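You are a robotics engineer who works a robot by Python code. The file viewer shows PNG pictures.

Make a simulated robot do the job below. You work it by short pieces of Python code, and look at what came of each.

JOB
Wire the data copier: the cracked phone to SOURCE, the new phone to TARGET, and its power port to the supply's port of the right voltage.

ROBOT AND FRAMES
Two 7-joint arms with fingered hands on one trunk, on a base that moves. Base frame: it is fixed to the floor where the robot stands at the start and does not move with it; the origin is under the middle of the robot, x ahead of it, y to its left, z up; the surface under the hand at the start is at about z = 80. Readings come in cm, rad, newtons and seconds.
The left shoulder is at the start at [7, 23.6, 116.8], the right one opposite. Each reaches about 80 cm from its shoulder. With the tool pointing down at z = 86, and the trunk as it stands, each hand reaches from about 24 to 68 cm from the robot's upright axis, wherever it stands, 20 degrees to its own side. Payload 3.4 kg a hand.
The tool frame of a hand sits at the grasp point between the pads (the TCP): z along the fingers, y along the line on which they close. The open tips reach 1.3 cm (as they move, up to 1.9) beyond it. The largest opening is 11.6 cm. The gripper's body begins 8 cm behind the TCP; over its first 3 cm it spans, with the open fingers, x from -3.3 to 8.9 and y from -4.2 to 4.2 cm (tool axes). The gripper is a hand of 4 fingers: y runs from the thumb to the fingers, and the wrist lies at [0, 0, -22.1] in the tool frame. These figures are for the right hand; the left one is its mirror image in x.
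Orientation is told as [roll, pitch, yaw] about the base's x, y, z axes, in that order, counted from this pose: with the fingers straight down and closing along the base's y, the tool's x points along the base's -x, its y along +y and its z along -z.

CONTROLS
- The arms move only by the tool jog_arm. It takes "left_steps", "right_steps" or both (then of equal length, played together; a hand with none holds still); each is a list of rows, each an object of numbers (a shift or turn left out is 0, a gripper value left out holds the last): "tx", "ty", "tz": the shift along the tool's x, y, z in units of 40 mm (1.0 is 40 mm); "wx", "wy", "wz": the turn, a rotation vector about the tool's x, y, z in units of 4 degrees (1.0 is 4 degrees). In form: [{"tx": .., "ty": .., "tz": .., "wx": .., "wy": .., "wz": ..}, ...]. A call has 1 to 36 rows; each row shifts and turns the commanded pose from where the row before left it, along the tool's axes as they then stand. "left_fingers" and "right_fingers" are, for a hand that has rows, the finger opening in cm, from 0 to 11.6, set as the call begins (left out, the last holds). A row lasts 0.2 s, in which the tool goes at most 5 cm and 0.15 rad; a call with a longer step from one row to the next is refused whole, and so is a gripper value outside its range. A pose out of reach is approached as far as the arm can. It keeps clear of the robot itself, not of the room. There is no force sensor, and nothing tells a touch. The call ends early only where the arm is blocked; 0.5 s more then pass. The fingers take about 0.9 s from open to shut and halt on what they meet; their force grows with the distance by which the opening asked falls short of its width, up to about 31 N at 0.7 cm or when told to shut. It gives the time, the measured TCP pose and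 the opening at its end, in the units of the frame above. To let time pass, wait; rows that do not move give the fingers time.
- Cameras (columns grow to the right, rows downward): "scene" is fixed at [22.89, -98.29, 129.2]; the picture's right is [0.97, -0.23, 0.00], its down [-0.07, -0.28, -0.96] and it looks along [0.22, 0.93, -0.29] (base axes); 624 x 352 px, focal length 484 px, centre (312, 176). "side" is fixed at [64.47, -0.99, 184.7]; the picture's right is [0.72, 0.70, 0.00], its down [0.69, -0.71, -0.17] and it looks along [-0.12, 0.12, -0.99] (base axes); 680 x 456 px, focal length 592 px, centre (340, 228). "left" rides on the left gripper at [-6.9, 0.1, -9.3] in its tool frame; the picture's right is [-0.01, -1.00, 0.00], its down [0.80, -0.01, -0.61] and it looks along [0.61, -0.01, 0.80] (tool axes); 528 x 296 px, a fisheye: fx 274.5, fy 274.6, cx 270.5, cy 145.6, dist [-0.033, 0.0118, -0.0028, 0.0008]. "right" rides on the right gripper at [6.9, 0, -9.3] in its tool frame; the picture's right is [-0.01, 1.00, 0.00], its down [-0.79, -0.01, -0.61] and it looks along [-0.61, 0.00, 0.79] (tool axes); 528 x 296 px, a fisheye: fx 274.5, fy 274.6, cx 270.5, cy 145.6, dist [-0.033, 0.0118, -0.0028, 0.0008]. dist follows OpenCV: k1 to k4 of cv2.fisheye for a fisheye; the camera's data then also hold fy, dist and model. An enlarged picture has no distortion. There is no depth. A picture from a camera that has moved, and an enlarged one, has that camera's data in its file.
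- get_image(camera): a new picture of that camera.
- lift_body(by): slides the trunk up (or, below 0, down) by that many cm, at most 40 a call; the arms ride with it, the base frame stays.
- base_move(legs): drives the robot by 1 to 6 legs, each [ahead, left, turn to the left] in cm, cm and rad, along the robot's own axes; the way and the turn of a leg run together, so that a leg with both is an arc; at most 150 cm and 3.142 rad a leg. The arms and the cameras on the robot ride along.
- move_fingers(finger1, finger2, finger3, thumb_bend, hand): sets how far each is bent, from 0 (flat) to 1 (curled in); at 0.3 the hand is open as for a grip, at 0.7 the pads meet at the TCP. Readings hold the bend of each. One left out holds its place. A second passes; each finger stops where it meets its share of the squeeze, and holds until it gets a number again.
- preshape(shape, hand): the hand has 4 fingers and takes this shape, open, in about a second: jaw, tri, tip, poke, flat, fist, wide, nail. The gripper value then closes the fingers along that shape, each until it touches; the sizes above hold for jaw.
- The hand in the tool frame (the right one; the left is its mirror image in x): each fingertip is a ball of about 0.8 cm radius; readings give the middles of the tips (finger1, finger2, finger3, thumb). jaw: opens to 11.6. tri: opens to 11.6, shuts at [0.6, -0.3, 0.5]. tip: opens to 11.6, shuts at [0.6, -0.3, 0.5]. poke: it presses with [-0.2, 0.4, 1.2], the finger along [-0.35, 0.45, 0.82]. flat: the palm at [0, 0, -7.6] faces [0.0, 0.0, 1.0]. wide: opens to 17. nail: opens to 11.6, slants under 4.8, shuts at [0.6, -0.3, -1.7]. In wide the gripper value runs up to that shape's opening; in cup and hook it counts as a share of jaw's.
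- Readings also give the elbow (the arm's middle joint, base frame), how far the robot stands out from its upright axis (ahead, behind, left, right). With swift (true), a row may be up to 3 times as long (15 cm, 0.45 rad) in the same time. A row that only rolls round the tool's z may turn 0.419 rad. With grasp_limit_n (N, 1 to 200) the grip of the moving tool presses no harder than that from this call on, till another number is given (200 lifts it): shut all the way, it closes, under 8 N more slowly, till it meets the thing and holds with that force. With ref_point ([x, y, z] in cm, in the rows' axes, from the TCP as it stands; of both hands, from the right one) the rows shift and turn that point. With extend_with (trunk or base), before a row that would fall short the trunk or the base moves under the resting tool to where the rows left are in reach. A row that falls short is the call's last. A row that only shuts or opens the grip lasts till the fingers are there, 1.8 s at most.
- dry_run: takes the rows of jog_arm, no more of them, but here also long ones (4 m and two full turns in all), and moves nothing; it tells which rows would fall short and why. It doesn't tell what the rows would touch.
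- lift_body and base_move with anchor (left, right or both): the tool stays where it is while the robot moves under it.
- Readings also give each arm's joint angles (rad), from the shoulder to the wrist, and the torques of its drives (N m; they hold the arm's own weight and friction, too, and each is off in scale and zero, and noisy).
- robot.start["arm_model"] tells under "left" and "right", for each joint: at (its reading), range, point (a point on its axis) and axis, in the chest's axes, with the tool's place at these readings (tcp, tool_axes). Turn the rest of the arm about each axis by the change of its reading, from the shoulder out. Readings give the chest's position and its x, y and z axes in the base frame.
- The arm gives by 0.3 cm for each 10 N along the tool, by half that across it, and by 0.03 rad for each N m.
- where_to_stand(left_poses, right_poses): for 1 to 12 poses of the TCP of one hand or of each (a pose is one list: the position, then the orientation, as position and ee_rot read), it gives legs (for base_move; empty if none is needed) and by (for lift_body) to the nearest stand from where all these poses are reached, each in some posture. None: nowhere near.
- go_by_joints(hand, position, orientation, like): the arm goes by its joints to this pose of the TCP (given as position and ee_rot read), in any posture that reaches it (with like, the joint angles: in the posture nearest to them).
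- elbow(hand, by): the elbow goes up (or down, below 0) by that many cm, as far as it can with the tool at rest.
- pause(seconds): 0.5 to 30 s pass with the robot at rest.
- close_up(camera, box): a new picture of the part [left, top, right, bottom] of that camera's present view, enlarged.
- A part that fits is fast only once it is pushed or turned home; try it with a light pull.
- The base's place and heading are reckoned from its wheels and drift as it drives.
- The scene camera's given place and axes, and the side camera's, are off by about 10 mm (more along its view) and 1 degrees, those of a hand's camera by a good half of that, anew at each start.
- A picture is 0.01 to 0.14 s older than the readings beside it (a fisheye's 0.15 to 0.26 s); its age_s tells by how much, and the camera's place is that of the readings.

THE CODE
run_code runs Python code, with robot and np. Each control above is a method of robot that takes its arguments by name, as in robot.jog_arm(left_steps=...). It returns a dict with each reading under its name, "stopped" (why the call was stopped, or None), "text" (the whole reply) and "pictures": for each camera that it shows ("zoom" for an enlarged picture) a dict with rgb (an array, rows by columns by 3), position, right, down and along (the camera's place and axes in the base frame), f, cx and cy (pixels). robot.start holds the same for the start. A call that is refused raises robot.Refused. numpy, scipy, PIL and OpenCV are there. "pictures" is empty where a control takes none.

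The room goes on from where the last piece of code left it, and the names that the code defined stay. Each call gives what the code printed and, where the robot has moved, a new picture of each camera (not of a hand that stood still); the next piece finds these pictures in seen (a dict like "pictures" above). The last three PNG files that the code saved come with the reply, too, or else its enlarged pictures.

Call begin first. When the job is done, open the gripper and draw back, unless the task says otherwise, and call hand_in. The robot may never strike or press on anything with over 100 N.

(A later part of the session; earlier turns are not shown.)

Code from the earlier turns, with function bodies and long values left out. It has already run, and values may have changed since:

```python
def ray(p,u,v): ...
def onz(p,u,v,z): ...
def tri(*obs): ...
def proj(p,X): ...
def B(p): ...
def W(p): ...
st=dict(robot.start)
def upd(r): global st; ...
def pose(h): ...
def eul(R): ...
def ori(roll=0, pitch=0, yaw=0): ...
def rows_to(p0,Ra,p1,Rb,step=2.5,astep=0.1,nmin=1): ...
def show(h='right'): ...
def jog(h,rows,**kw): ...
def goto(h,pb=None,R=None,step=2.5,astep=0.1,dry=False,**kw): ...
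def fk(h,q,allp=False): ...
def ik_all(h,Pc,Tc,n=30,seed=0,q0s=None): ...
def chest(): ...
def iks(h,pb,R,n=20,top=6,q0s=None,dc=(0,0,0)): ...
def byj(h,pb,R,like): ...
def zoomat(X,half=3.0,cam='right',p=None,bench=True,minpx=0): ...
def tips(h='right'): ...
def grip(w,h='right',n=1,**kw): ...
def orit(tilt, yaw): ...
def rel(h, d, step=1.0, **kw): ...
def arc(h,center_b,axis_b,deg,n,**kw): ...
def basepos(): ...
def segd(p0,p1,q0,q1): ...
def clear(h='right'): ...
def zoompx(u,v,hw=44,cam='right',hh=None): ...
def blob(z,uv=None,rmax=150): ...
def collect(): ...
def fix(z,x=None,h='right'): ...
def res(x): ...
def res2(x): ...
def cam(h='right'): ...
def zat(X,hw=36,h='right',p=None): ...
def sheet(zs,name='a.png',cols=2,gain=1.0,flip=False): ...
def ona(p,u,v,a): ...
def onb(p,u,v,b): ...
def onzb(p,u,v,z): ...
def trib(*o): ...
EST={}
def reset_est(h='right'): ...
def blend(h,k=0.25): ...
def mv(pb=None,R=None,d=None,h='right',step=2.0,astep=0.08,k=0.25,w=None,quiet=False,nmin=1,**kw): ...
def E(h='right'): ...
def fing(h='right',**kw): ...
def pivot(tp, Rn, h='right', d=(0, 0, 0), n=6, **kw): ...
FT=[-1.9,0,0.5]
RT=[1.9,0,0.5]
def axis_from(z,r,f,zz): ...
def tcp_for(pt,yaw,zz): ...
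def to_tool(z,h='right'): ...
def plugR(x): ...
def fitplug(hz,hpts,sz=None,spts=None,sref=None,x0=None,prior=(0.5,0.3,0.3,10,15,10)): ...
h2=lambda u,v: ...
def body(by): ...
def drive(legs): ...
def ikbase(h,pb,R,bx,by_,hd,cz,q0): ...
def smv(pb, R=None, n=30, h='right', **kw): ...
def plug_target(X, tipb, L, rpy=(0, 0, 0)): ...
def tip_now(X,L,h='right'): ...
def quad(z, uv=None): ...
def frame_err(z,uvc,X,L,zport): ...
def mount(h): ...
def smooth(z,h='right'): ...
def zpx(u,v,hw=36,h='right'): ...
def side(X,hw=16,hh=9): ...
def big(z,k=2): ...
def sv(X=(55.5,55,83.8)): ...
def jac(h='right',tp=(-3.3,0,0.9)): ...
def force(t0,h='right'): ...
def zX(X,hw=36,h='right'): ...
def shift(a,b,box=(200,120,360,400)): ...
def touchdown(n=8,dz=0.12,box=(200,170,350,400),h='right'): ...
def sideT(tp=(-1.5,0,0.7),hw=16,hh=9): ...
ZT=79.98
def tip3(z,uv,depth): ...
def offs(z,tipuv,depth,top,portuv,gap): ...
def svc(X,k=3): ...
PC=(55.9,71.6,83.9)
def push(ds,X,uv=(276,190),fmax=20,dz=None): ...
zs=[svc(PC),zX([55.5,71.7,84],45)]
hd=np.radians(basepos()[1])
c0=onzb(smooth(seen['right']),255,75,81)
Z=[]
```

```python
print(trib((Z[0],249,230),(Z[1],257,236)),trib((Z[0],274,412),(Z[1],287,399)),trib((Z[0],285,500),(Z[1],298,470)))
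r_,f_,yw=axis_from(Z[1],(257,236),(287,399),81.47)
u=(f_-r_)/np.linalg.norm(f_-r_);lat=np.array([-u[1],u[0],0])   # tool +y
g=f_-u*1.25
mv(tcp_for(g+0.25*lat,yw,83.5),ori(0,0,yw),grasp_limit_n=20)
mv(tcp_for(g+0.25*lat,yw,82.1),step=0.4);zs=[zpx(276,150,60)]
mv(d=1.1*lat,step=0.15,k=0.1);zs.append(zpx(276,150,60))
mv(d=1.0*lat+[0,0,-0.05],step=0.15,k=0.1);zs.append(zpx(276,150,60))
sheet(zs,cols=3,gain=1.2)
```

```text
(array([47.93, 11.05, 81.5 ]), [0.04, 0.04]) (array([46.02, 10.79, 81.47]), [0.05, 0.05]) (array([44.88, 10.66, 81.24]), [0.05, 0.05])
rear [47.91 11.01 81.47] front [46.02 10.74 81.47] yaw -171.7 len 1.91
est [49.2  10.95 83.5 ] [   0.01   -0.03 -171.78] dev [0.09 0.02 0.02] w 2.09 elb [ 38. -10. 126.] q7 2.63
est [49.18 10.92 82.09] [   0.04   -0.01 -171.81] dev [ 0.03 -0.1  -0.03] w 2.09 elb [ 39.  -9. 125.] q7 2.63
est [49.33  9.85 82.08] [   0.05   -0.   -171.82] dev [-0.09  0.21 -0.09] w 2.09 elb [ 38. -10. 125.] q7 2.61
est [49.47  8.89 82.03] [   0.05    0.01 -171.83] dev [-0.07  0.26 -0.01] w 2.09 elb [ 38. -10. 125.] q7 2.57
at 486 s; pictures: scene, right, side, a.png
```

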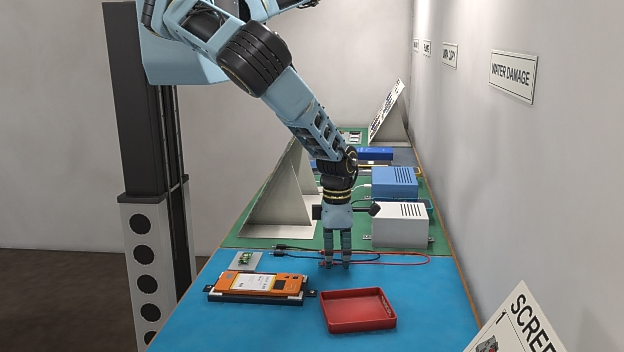

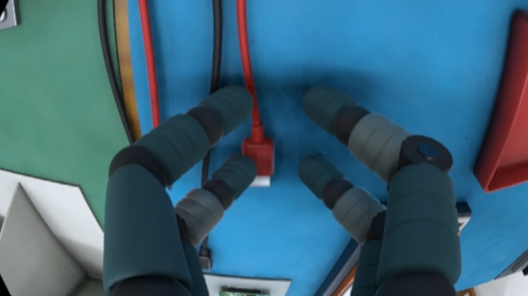

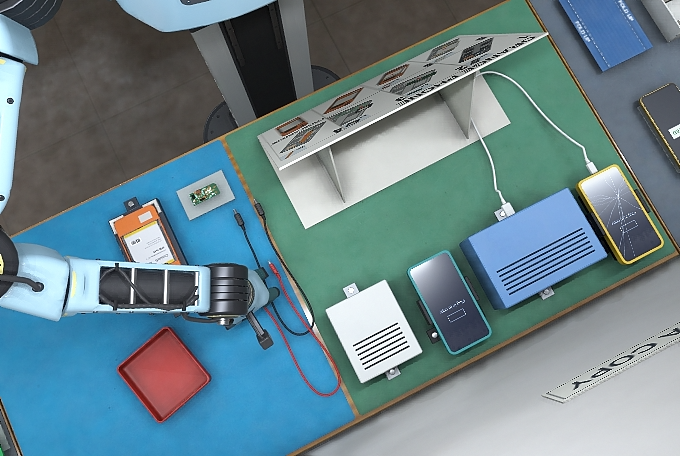

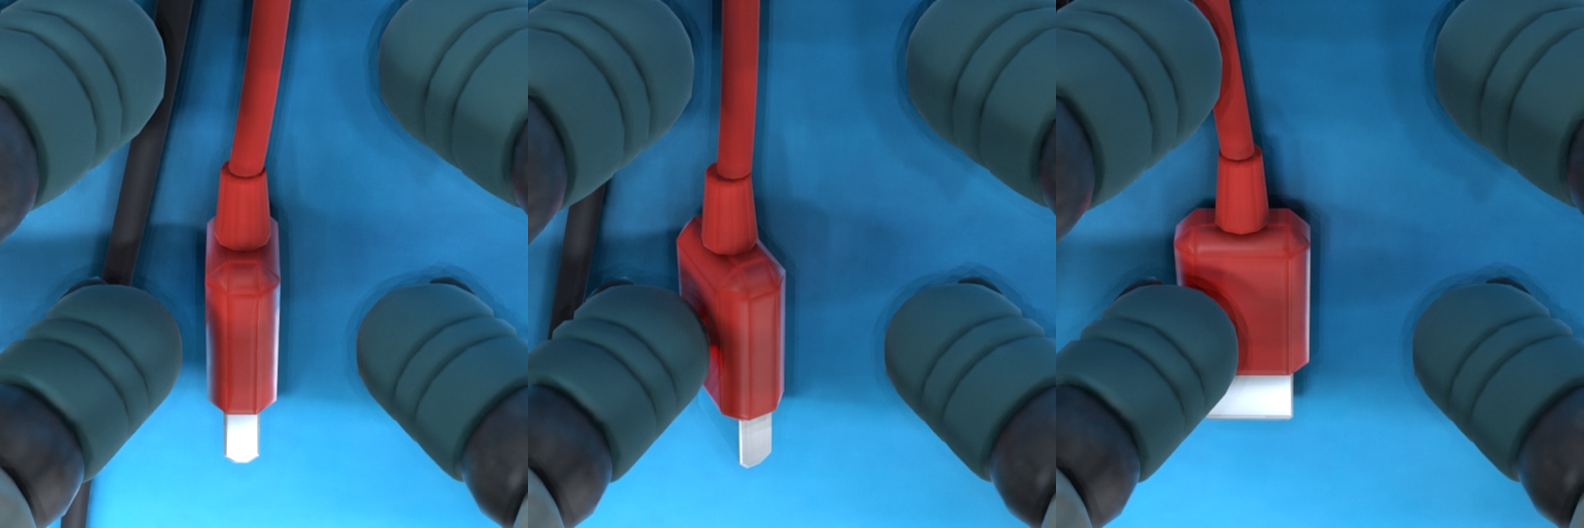

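```python
fing(finger2=0.70,finger3=0.70);upd(robot.pause(seconds=0.5));tips();zs=[zpx(276,150,60)]
mv(d=0.3*lat+[0,0,-0.1],step=0.15,k=0);tips();zs.append(zpx(276,150,60))
sheet(zs,gain=1.2)
```

```text
fingers w 2.09 bend [0.63, 0.7, 0.64, 0.62] tips [[1.93, 1.78, 0.5], [-1.82, 0.77, 0.55], [-1.96, -1.58, 0.56], [1.92, -1.84, 0.35]]
fingers w 2.09 bend [0.63, 0.7, 0.64, 0.62] tips [[1.93, 1.78, 0.5], [-1.82, 0.77, 0.55], [-1.96, -1.58, 0.56], [1.92, -1.84, 0.35]]
est [49.51  8.59 81.93] [   0.05    0.01 -171.83] dev [-0.19  0.38  0.28] w 2.09 elb [ 38. -10. 125.] q7 2.56
fingers w 2.09 bend [0.63, 0.7, 0.63, 0.62] tips [[1.93, 1.78, 0.5], [-1.82, 0.77, 0.55], [-1.91, -1.69, 0.73], [1.92, -1.84, 0.35]]
at 488 s; pictures: scene, side, a.png
```

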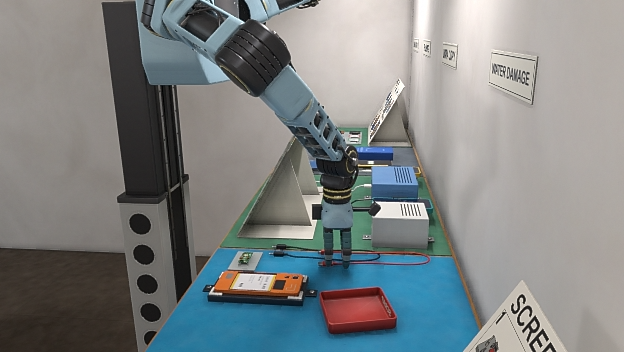

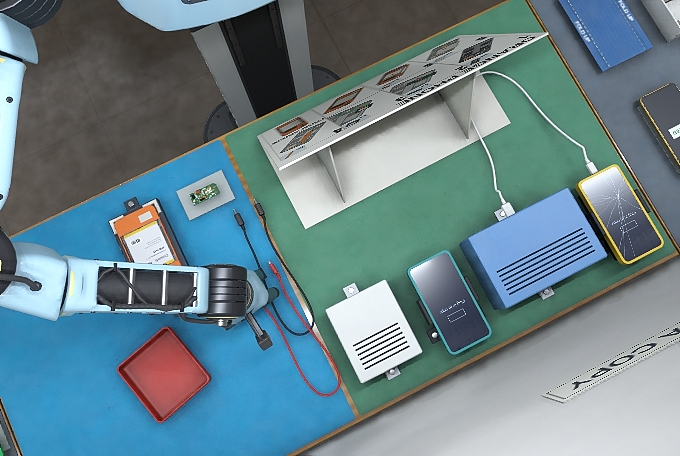

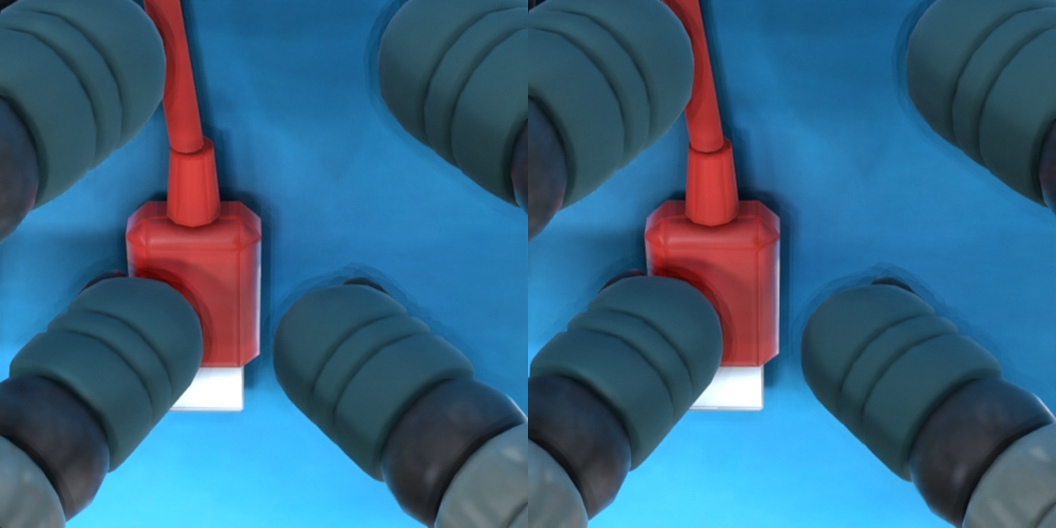

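```python
mv(d=-1.35*lat+[0,0,0.06],step=0.15,k=0);tips();zs=[zpx(276,150,60)]
mv(d=1.5*lat,step=0.15,k=0);tips();zs.append(zpx(276,150,60))
sheet(zs,gain=1.2)
```

```text
est [49.32  9.92 81.99] [   0.05    0.01 -171.83] dev [0.18 0.05 0.15] w 2.09 elb [ 38.  -9. 125.] q7 2.59
fingers w 2.09 bend [0.63, 0.7, 0.68, 0.62] tips [[1.93, 1.78, 0.5], [-1.88, 0.84, 0.5], [-2.0, -1.14, 0.56], [1.92, -1.84, 0.35]]
est [49.53  8.44 81.99] [   0.05    0.01 -171.83] dev [-0.13  0.29  0.23] w 2.09 elb [ 38. -10. 125.] q7 2.55
fingers w 2.09 bend [0.63, 0.7, 0.62, 0.62] tips [[1.93, 1.78, 0.5], [-1.88, 0.84, 0.5], [-1.86, -1.88, 0.7], [1.92, -1.84, 0.35]]
at 493 s; pictures: scene, side, a.png
```

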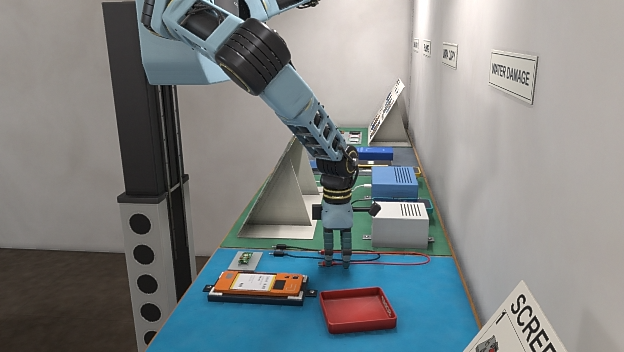

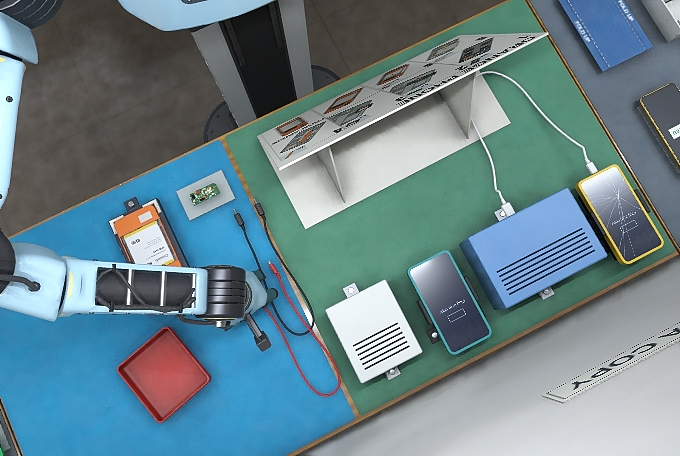

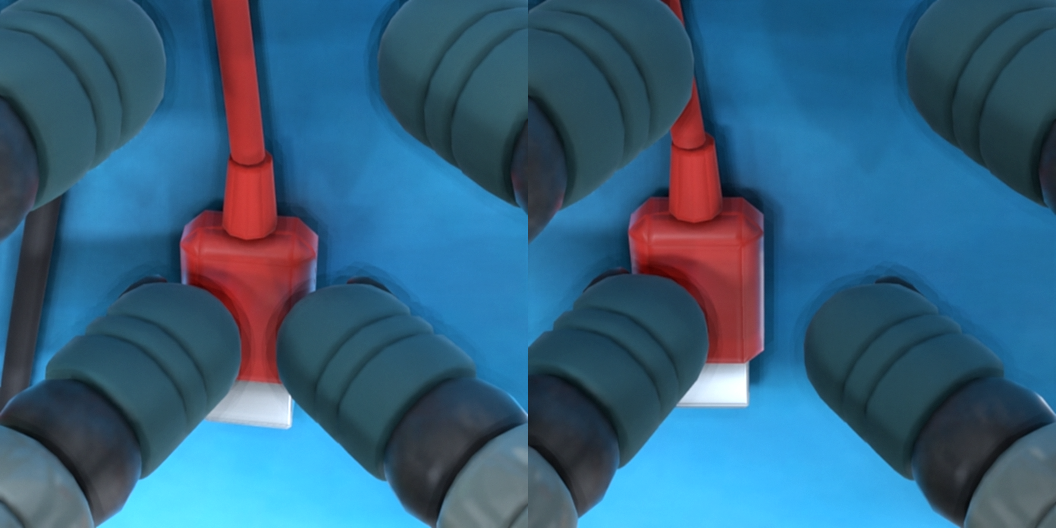

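```python
mv(d=-1.65*lat+[0,0,0.05],step=0.15,k=0);tips()
fing(finger1=0.66,thumb=0.645);zs=[zpx(276,140,60)]
T0=list(st['right_joint torques'])
pivot(FT,ori(0,-10.5,yw));tips();force(T0);zs.append(zpx(276,140,60))
sheet(zs,gain=1.3)
```

```text
est [49.3  10.07 82.04] [   0.05    0.01 -171.83] dev [-0.05 -0.06  0.02] w 2.09 elb [ 38. -10. 125.] q7 2.61
fingers w 2.09 bend [0.63, 0.71, 0.67, 0.62] tips [[1.93, 1.78, 0.5], [-1.87, 0.69, 0.36], [-1.97, -1.21, 0.6], [1.92, -1.84, 0.35]]
fingers w 1.6 bend [0.66, 0.7, 0.69, 0.63] tips [[1.87, 1.39, 0.45], [-1.84, 0.86, 0.53], [-1.87, -0.88, 0.62], [1.87, -1.7, 0.4]]
est [49.35 10.09 81.69] [   0.    -10.5  -171.72] dev [0.02 0.18 0.31]
fingers w 1.56 bend [0.66, 0.7, 0.7, 0.64] tips [[1.87, 1.39, 0.45], [-1.84, 0.8, 0.53], [-1.97, -0.72, 0.59], [1.82, -1.62, 0.52]]
   force on the world ~ [-2.5 -0.3 -0.5]
at 500 s; pictures: scene, right, side, a.png
```

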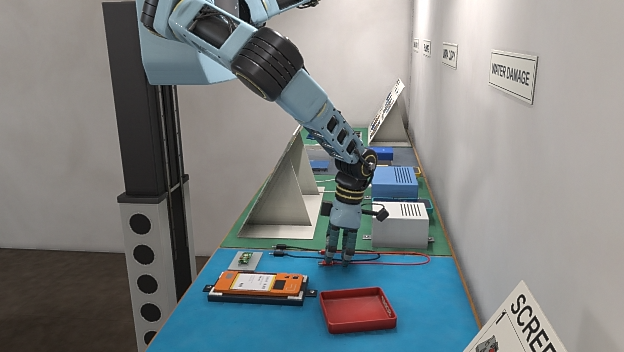

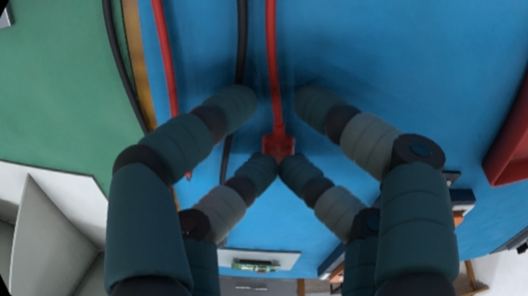

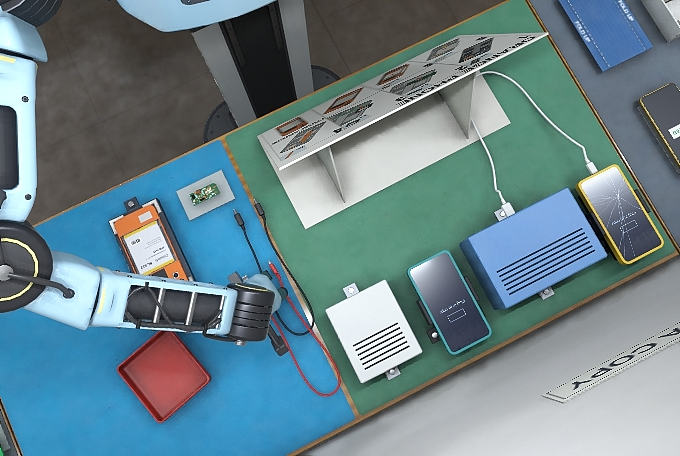

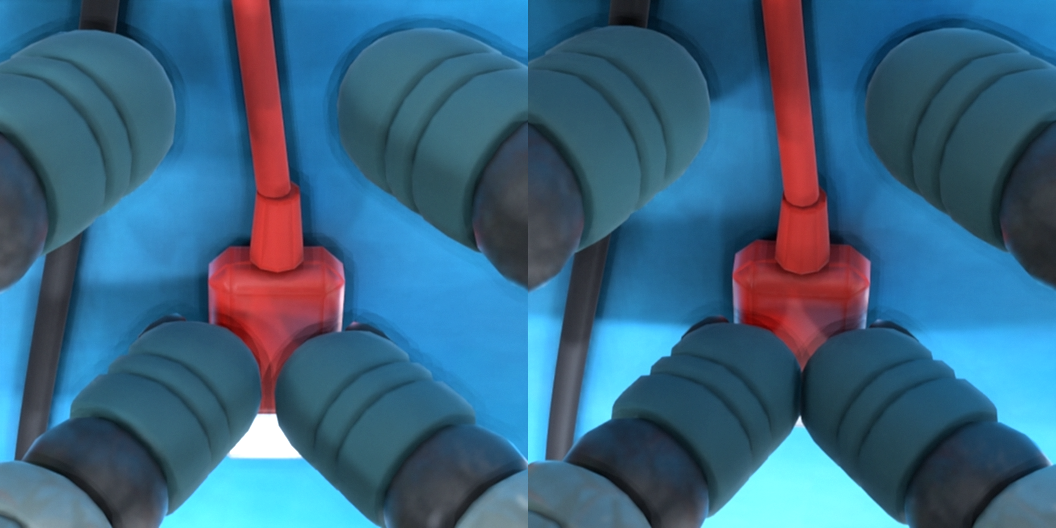

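```python
pivot(FT,ori(0,-4,yw),n=4)
fing(finger1=0.66,thumb=0.685);upd(robot.pause(seconds=0.5));tips();zs=[zpx(276,140,60)]
pivot(FT,ori(0,-11,yw),n=5);tips();force(T0);zs.append(zpx(276,140,60))
sheet(zs,gain=1.3)
```

```text
est [49.32 10.08 81.91] [   0.     -4.   -171.72] dev [-0.04 -0.01  0.17]
fingers w 1.01 bend [0.66, 0.7, 0.7, 0.69] tips [[1.87, 1.39, 0.45], [-1.89, 0.91, 0.5], [-1.96, -0.57, 0.6], [1.93, -1.09, 0.41]]
fingers w 1.01 bend [0.66, 0.7, 0.7, 0.69] tips [[1.87, 1.39, 0.45], [-1.89, 0.91, 0.5], [-1.96, -0.57, 0.6], [1.93, -1.09, 0.41]]
est [49.35 10.09 81.67] [   0.    -11.   -171.72] dev [0.07 0.05 0.1 ]
fingers w 0.99 bend [0.66, 0.7, 0.7, 0.68] tips [[1.87, 1.39, 0.45], [-1.89, 0.91, 0.5], [-1.91, -0.64, 0.6], [1.78, -1.09, 0.52]]
   force on the world ~ [-0.2 -0.  -1. ]
at 504 s; pictures: scene, right, side, a.png
```

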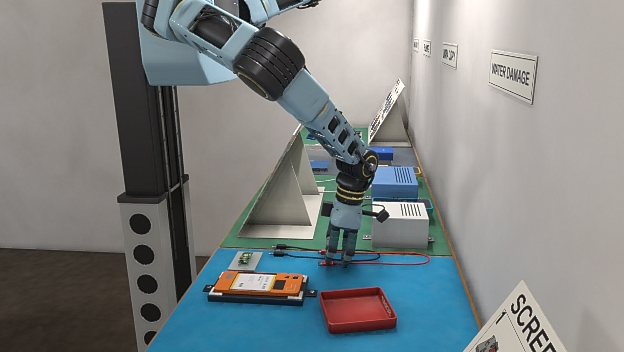

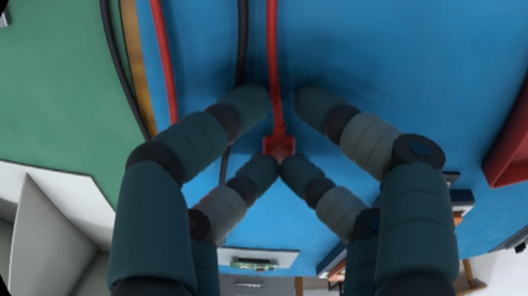

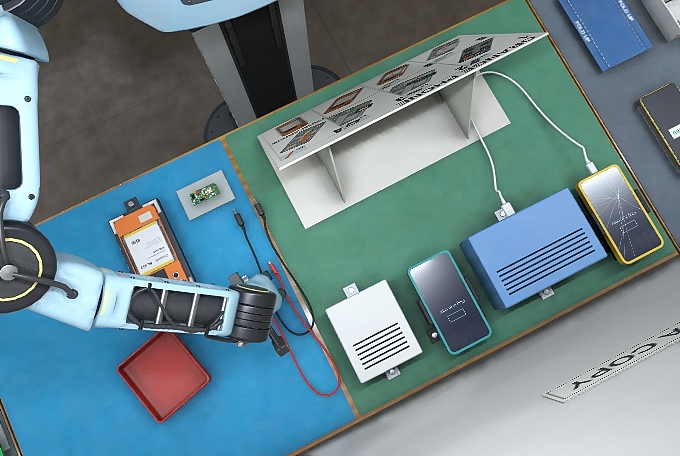

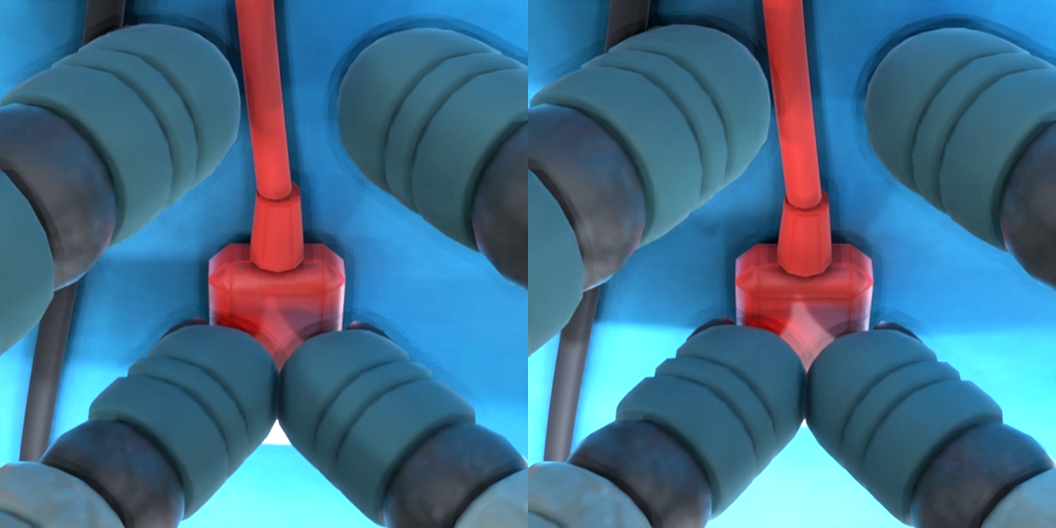

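```python
pivot(FT,ori(0,-12.5,yw),n=2);force(T0)
grip(0,grasp_limit_n=15);upd(robot.pause(seconds=1));tips();zs=[zpx(276,140,60)]
pivot(RT,ori(0,-15,yw),n=2)
fing(finger2=0.615,finger3=0.615);upd(robot.pause(seconds=0.5));tips();zs.append(zpx(276,140,60))
sheet(zs,gain=1.3)
```

```text
est [49.36 10.09 81.62] [   0.    -12.5  -171.72] dev [ 0.   -0.12  0.24]
   force on the world ~ [-0.6  2.  -4. ]
jaw w 0.03 bend [0.67, 0.69, 0.7, 0.7] tips [[1.86, 1.08, 0.56], [-1.84, 0.84, 0.53], [-1.91, -0.53, 0.61], [1.87, -0.25, 0.53]]
jaw w 0.03 bend [0.68, 0.7, 0.72, 0.7] tips [[1.92, 1.02, 0.63], [-1.86, 0.74, 0.39], [-1.9, -0.18, 0.5], [1.95, -0.02, 0.35]]
est [49.4  10.09 81.69] [   0.    -15.   -171.72] dev [ 0.09 -0.17  0.36]
fingers w 0.03 bend [0.68, 0.61, 0.63, 0.7] tips [[1.92, 1.02, 0.63], [-1.96, 2.1, 0.48], [-1.9, -1.77, 0.52], [1.95, -0.02, 0.35]]
fingers w 0.03 bend [0.68, 0.61, 0.61, 0.7] tips [[1.92, 1.02, 0.63], [-1.96, 2.1, 0.48], [-1.95, -2.14, 0.53], [1.95, -0.02, 0.35]]
at 510 s; pictures: scene, right, side, a.png
```

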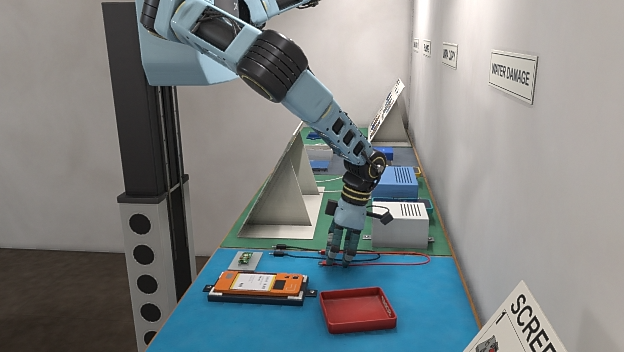

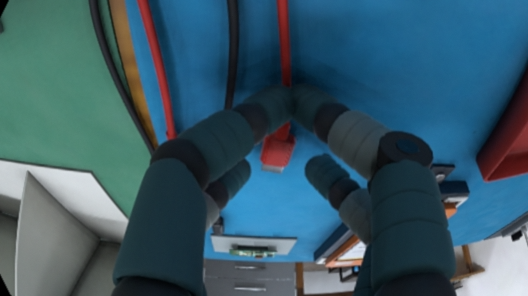

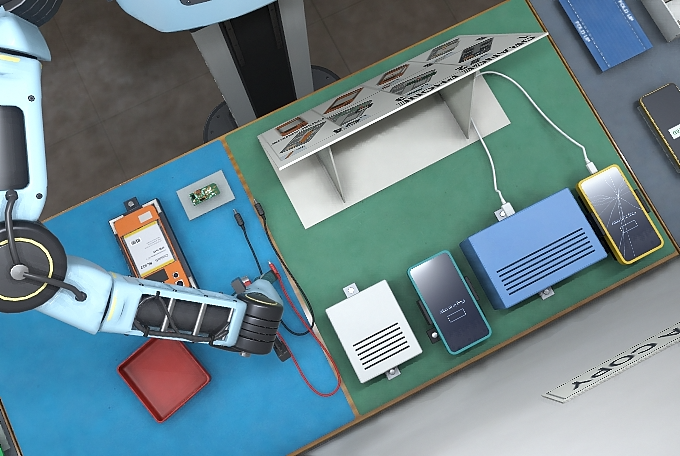

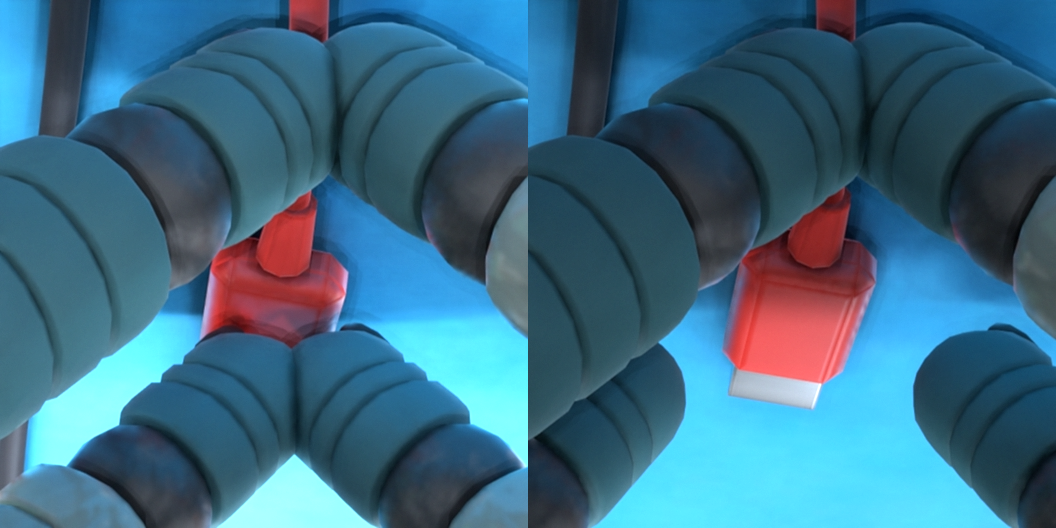

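```python
RP=np.array([1.9,0.5,0.95])
P,R=EST['right'];rp=B(P+R@RP);print(rp)
pivot(RP,ori(0,0,yw),d=0.6*lat-0.1*u+[0,0,1.3],n=8)
P,R=EST['right'];rp=B(P+R@RP)
pivot(RP,ori(0,18,yw),d=0.6*lat-0.2*u+[0,0,ZT+2.15-rp[2]],n=8);clear();tips()
P,R=EST['right'];print('front ball',B(P+R@FT))
zC=zpx(278,165,45);zS=sideT((-1,0,0.7),22,12)
sheet([zC,zS],gain=1.2)
```

```text
[51.04  9.83 80.28]
est [49.28  9.47 82.53] [  -0.      0.   -171.72] dev [0.03 0.08 0.03]
est [49.36  8.87 82.45] [   0.     18.   -171.72] dev [-0.13  0.11 -0.05]
to sign top: forearm axis 14.5  hand axis 14.5
fingers w 0.03 bend [0.69, 0.61, 0.62, 0.7] tips [[1.98, 0.88, 0.68], [-1.96, 2.1, 0.48], [-1.98, -1.94, 0.47], [1.96, -0.15, 0.45]]
front ball [47.73  8.64 81.38]
at 515 s; pictures: scene, right, side, a.png
```

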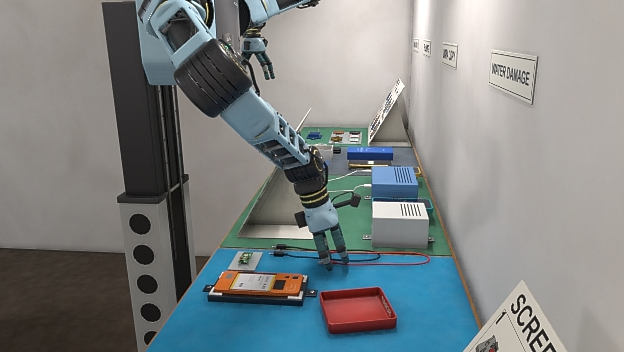

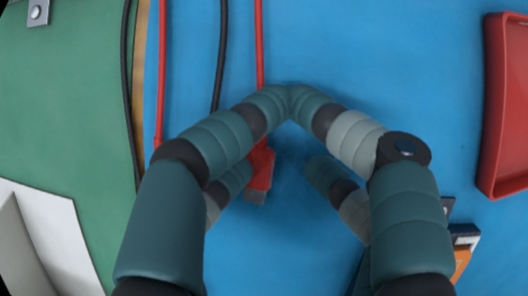

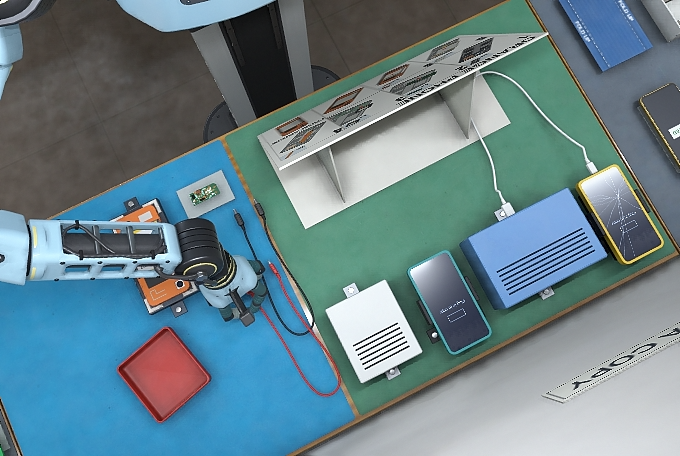

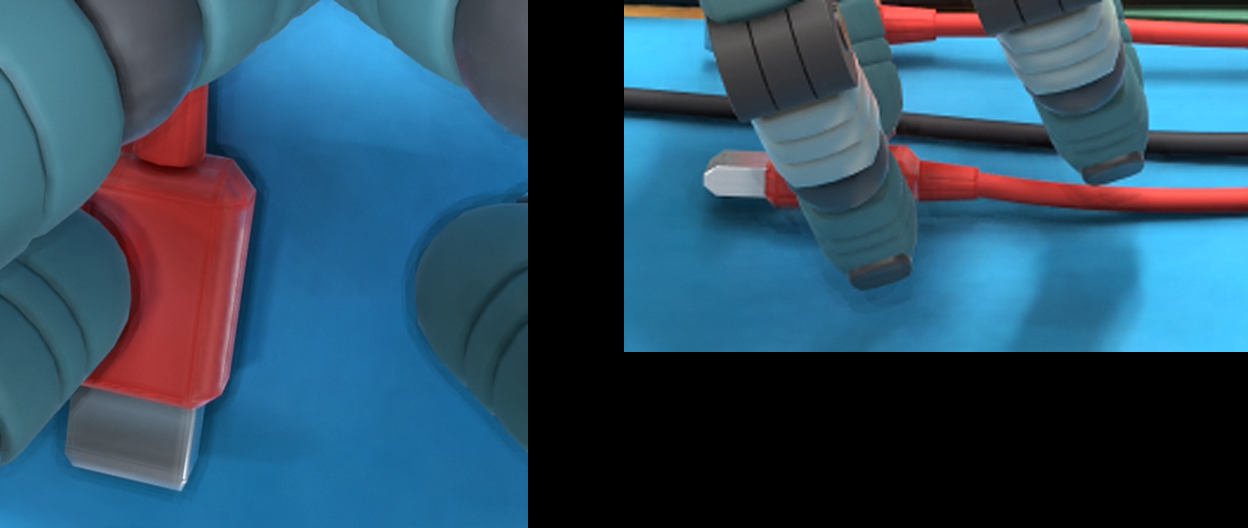

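```python
mv(d=[0,0,1.6],step=0.4)
mv([49.6,10.2,84.5],ori(0,0,yw),w=2.0,grasp_limit_n=20);upd(robot.pause(seconds=1));tips()
z=zpx(272,140,45);sheet([z,sideT((-1,0,3),22,12)],gain=1.2)
```

```text
est [49.34  8.84 84.05] [  -0.04   18.   -171.7 ] dev [-0.11 -0.12  0.01] w 0.03 elb [ 31. -14. 123.] q7 2.81
est [49.61 10.22 84.48] [  -0.03    0.06 -171.71] dev [ 0.03  0.07 -0.07] w 1.93 elb [ 35. -12. 122.] q7 2.50
jaw w 1.93 bend [0.63, 0.63, 0.63, 0.64] tips [[1.92, 1.83, 0.41], [-1.96, 1.8, 0.39], [-1.89, -1.84, 0.54], [1.93, -1.83, 0.55]]
at 521 s; pictures: scene, right, side, a.png
```

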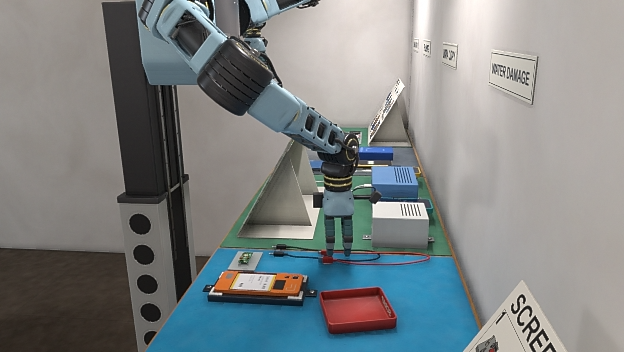

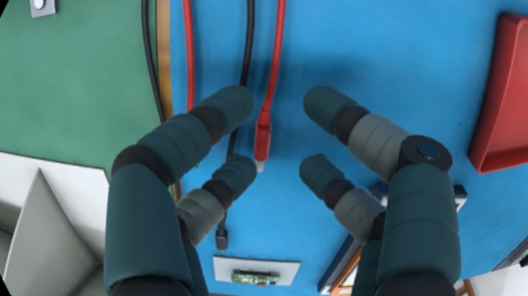

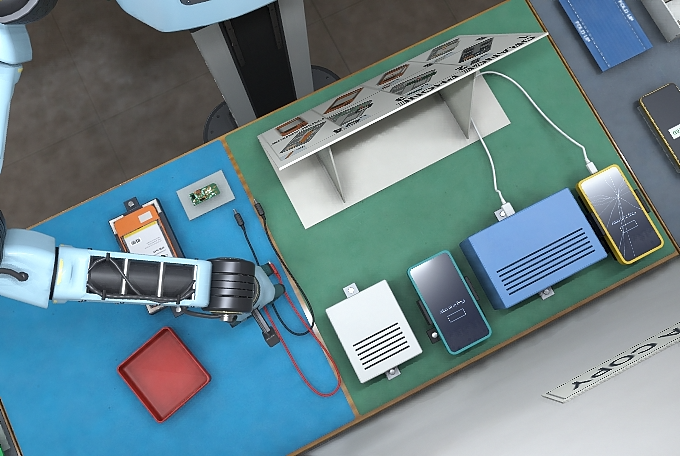

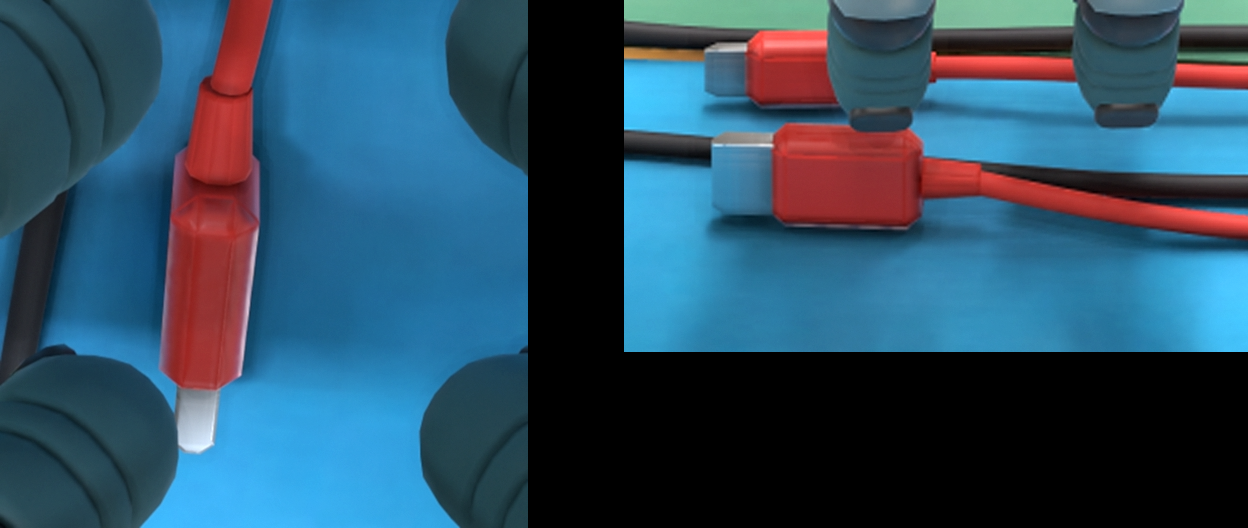

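```python
r_,f_,yw=axis_from(z,(212,236),(200,386),81.47)
u=(f_-r_)/np.linalg.norm(f_-r_);lat=np.array([-u[1],u[0],0]);g=f_-u*1.0
mv(tcp_for(g,yw,83.5),ori(0,0,yw),w=1.5)
upd(robot.pause(seconds=0.7))
mv(tcp_for(g,yw,81.75),step=0.4);zs=[zpx(276,150,60)]
fing(finger2=0.70,finger3=0.70);zs.append(zpx(276,150,60))
mv(d=[0,0,0.6],step=0.3);mv(d=[0,-3.6,0],step=0.5);mv(d=[0,0,-0.6],step=0.3)
grip(2.0);mv(d=[0,0,2.5],step=0.6)
z=zpx(272,140,45);sheet(zs+[z],cols=3,gain=1.2)
```

```text
rear [47.93 10.72 81.47] front [45.99 10.61 81.47] yaw -176.8 len 1.94
est [48.87 10.78 83.52] [   0.03    0.04 -176.77] dev [-0.09  0.04  0.06] w 1.4 elb [ 35. -11. 122.] q7 2.63
est [48.91 10.74 81.74] [   0.05    0.08 -176.75] dev [ 0.08 -0.11 -0.04] w 1.46 elb [ 35. -11. 121.] q7 2.62
fingers w 1.54 bend [0.65, 0.68, 0.68, 0.65] tips [[1.9, 1.53, 0.53], [-1.92, 1.02, 0.55], [-1.92, -0.98, 0.56], [1.92, -1.57, 0.52]]
est [48.91 10.79 82.33] [   0.05    0.1  -176.72] dev [-0.    0.18 -0.02] w 1.54 elb [ 35. -11. 121.] q7 2.62
est [48.89  7.22 82.31] [   0.05    0.12 -176.71] dev [-0.05  0.14 -0.1 ] w 1.55 elb [ 33. -13. 122.] q7 2.54
est [48.89  7.23 81.69] [   0.07    0.13 -176.7 ] dev [-0.02  0.03 -0.06] w 1.55 elb [ 33. -12. 122.] q7 2.53
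jaw w 1.95 bend [0.63, 0.63, 0.63, 0.63] tips [[1.89, 1.81, 0.5], [-1.93, 1.84, 0.48], [-1.96, -1.94, 0.54], [1.91, -1.83, 0.45]]
est [48.89  7.22 84.17] [   0.07    0.14 -176.69] dev [-0.01 -0.06 -0.11] w 1.99 elb [ 33. -13. 123.] q7 2.55
at 532 s; pictures: scene, right, side, a.png
```

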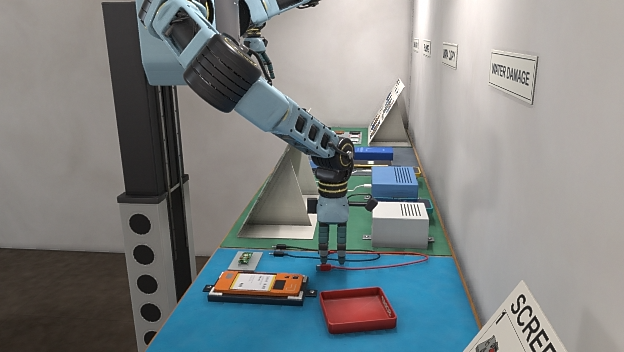

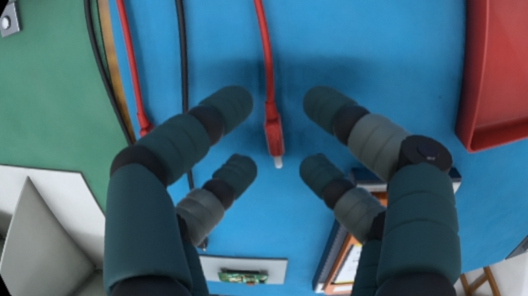

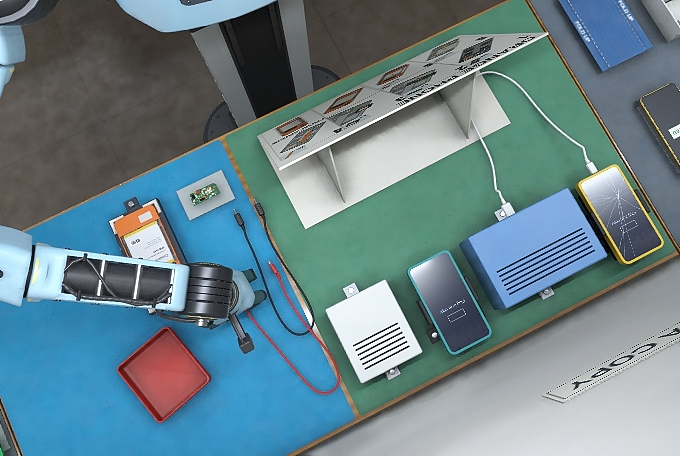

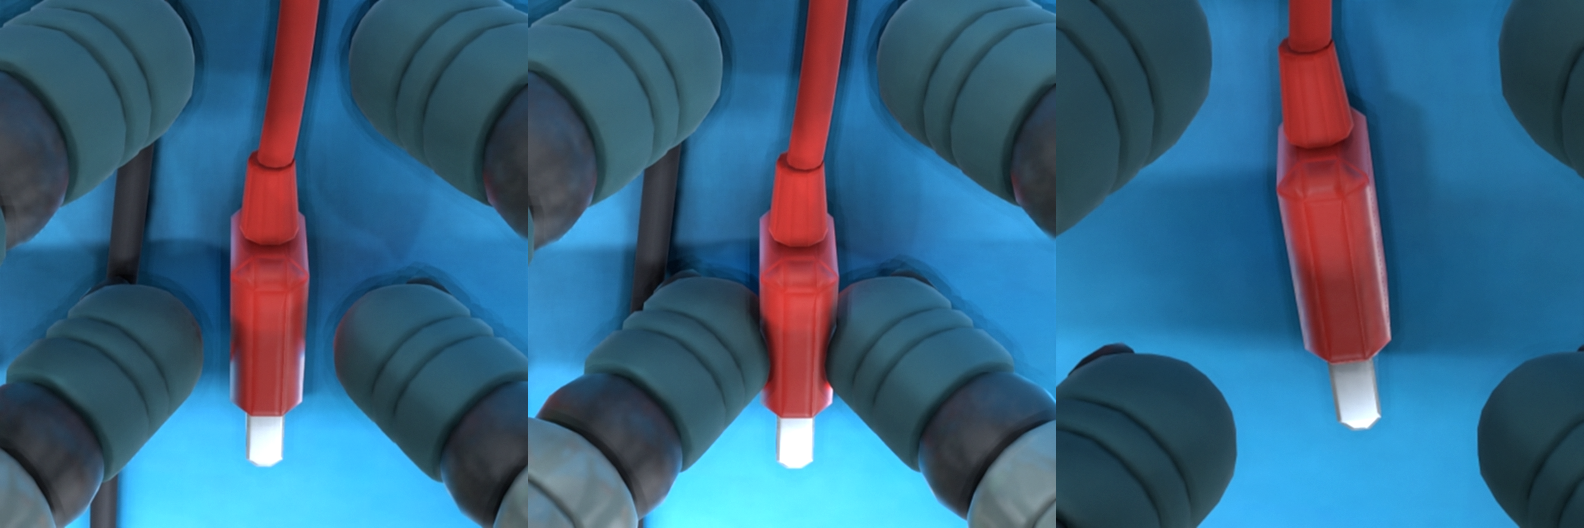

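```python
r_,f_,yw=axis_from(z,(267,205),(292,357),81.47)
u=(f_-r_)/np.linalg.norm(f_-r_);lat=np.array([-u[1],u[0],0]);g=f_-u*1.25
mv(tcp_for(g-0.25*lat,yw,83.5),ori(0,0,yw),grasp_limit_n=20)
mv(tcp_for(g-0.25*lat,yw,82.15),step=0.4)
mv(d=-2.0*lat+[0,0,-0.05],step=0.15,k=0.1);zs=[zpx(276,150,60)]
fing(finger2=0.70,finger3=0.70)
mv(d=1.1*lat,step=0.15,k=0);upd(robot.pause(seconds=0.5));tips();zs.append(zpx(276,150,60))
sheet(zs,gain=1.2)
```

```text
rear [47.87  7.35 81.47] front [46.04  7.   81.47] yaw -169.1 len 1.87
est [49.09  7.84 83.48] [  -0.1    -0.01 -169.09] dev [ 0.04  0.01 -0.07] w 1.99 elb [ 34. -13. 123.] q7 2.42
est [49.09  7.83 82.18] [  -0.15   -0.04 -169.12] dev [ 0.06 -0.02  0.11] w 1.99 elb [ 34. -12. 122.] q7 2.41
est [48.7   9.79 82.14] [  -0.14   -0.04 -169.12] dev [-0.12 -0.11  0.11] w 1.99 elb [ 35. -11. 122.] q7 2.46
fingers w 2.09 bend [0.63, 0.65, 0.7, 0.63] tips [[1.89, 1.81, 0.5], [-1.87, 1.35, 0.62], [-1.87, -0.85, 0.54], [1.91, -1.83, 0.45]]
est [48.91  8.71 82.14] [  -0.14   -0.04 -169.12] dev [-0.04 -0.09  0.07] w 2.09 elb [ 35. -12. 122.] q7 2.43
fingers w 2.09 bend [0.63, 0.66, 0.7, 0.63] tips [[1.89, 1.81, 0.5], [-1.86, 1.34, 0.63], [-1.87, -0.8, 0.42], [1.91, -1.83, 0.45]]
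at 541 s; pictures: scene, right, side, a.png
```

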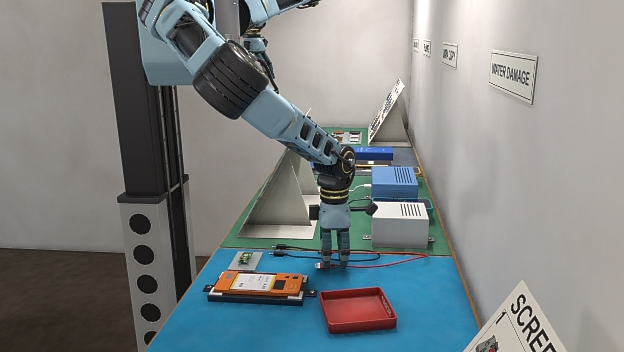

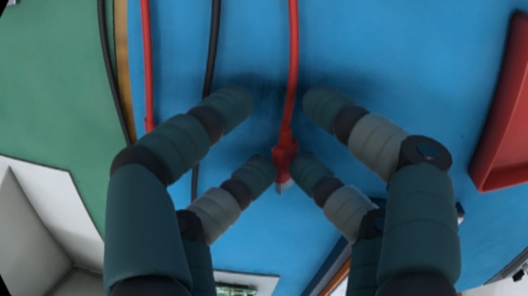

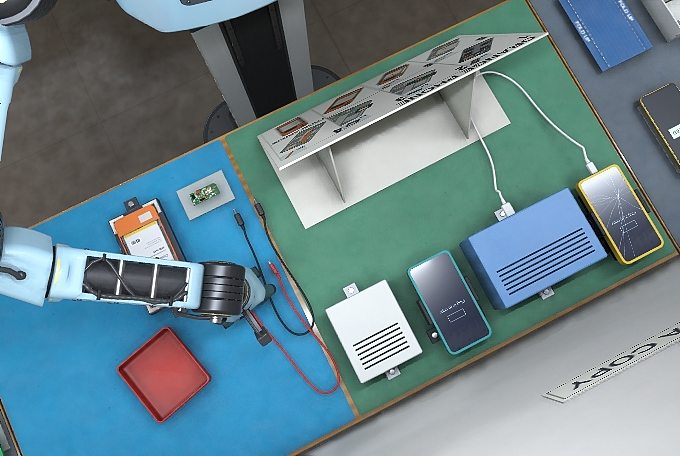

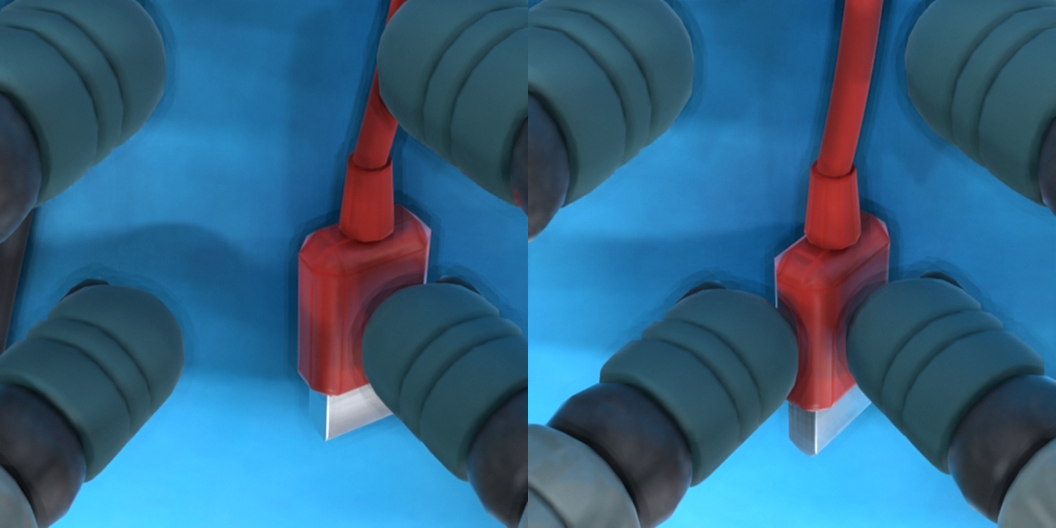

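```python
fing(finger2=0.65,finger3=0.62)
mv(d=-0.6*lat+[0,0,-0.1],step=0.15,k=0)
mv(d=-0.5*lat+[0,0,-0.1],step=0.15,k=0);tips();zs=[zpx(276,150,60)]
sheet(zs,gain=1.2,cols=1)
```

```text
fingers w 2.09 bend [0.63, 0.65, 0.63, 0.63] tips [[1.89, 1.81, 0.5], [-1.89, 1.52, 0.59], [-1.93, -1.77, 0.37], [1.91, -1.83, 0.45]]
est [48.8   9.3  82.04] [  -0.14   -0.04 -169.12] dev [-0.03 -0.05  0.05] w 2.09 elb [ 35. -11. 122.] q7 2.46
est [48.7   9.79 81.94] [  -0.14   -0.04 -169.12] dev [ 0.02 -0.18  0.11] w 2.09 elb [ 35. -11. 122.] q7 2.47
fingers w 2.09 bend [0.63, 0.65, 0.62, 0.63] tips [[1.89, 1.81, 0.5], [-1.88, 1.53, 0.52], [-1.87, -2.02, 0.46], [1.91, -1.83, 0.45]]
at 546 s; pictures: scene, right, side, a.png
```

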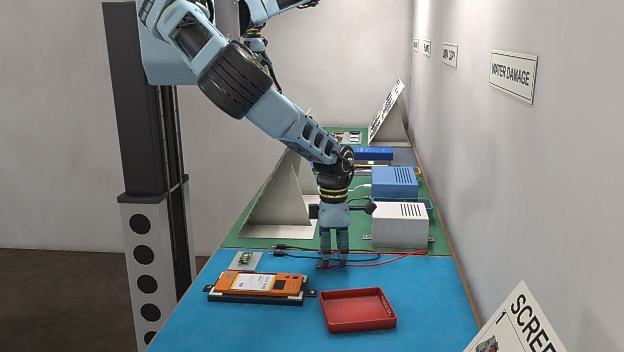

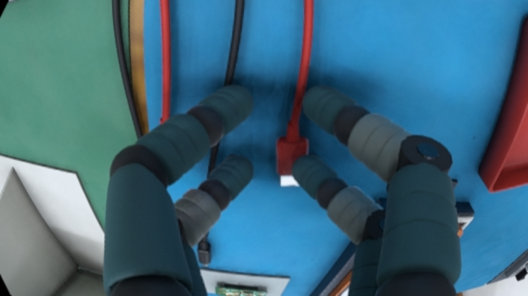

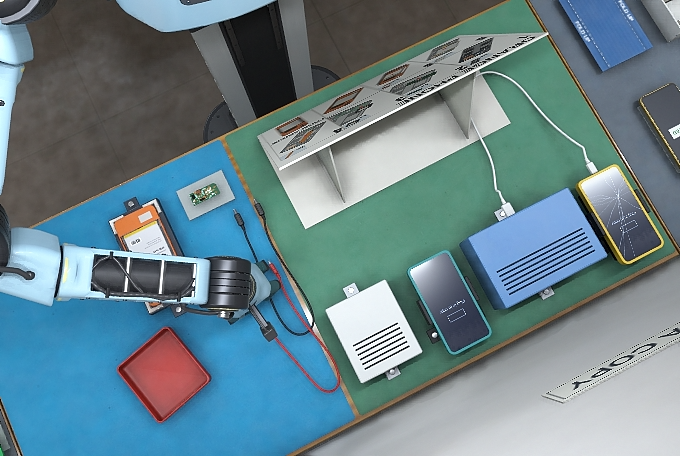

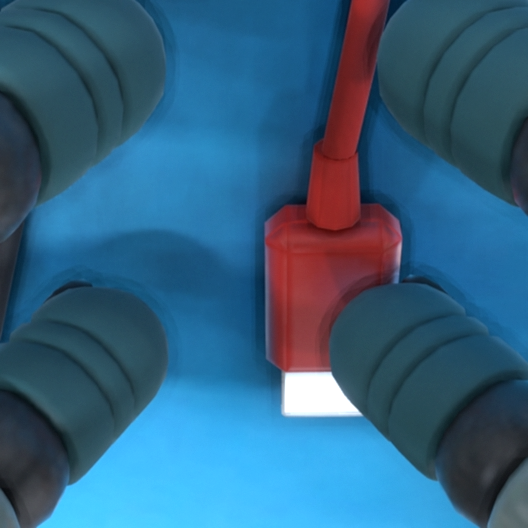

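```python
fing(finger2=0.70,finger3=0.70)
mv(d=0.85*lat,step=0.15,k=0);upd(robot.pause(seconds=0.5));tips();zs=[zpx(276,140,60)]
T0=list(st['right_joint torques'])
pivot(FT,ori(0,-9.5,yw),n=5);force(T0);zs.append(zpx(276,140,60))
sheet(zs,gain=1.2)
```

```text
fingers w 2.09 bend [0.63, 0.66, 0.69, 0.63] tips [[1.89, 1.81, 0.5], [-1.8, 1.47, 0.66], [-1.99, -0.96, 0.46], [1.91, -1.83, 0.45]]
est [48.87  8.95 81.94] [  -0.14   -0.04 -169.12] dev [-0.15 -0.03  0.11] w 2.09 elb [ 35. -12. 122.] q7 2.44
fingers w 2.09 bend [0.63, 0.69, 0.7, 0.63] tips [[1.89, 1.81, 0.5], [-1.86, 0.91, 0.51], [-1.92, -0.69, 0.52], [1.91, -1.83, 0.45]]
est [48.92  8.97 81.62] [   0.     -9.5  -169.08] dev [-0.   -0.18  0.24]
   force on the world ~ [ 0.4  2.  -0.1]
at 551 s; pictures: scene, right, side, a.png
```

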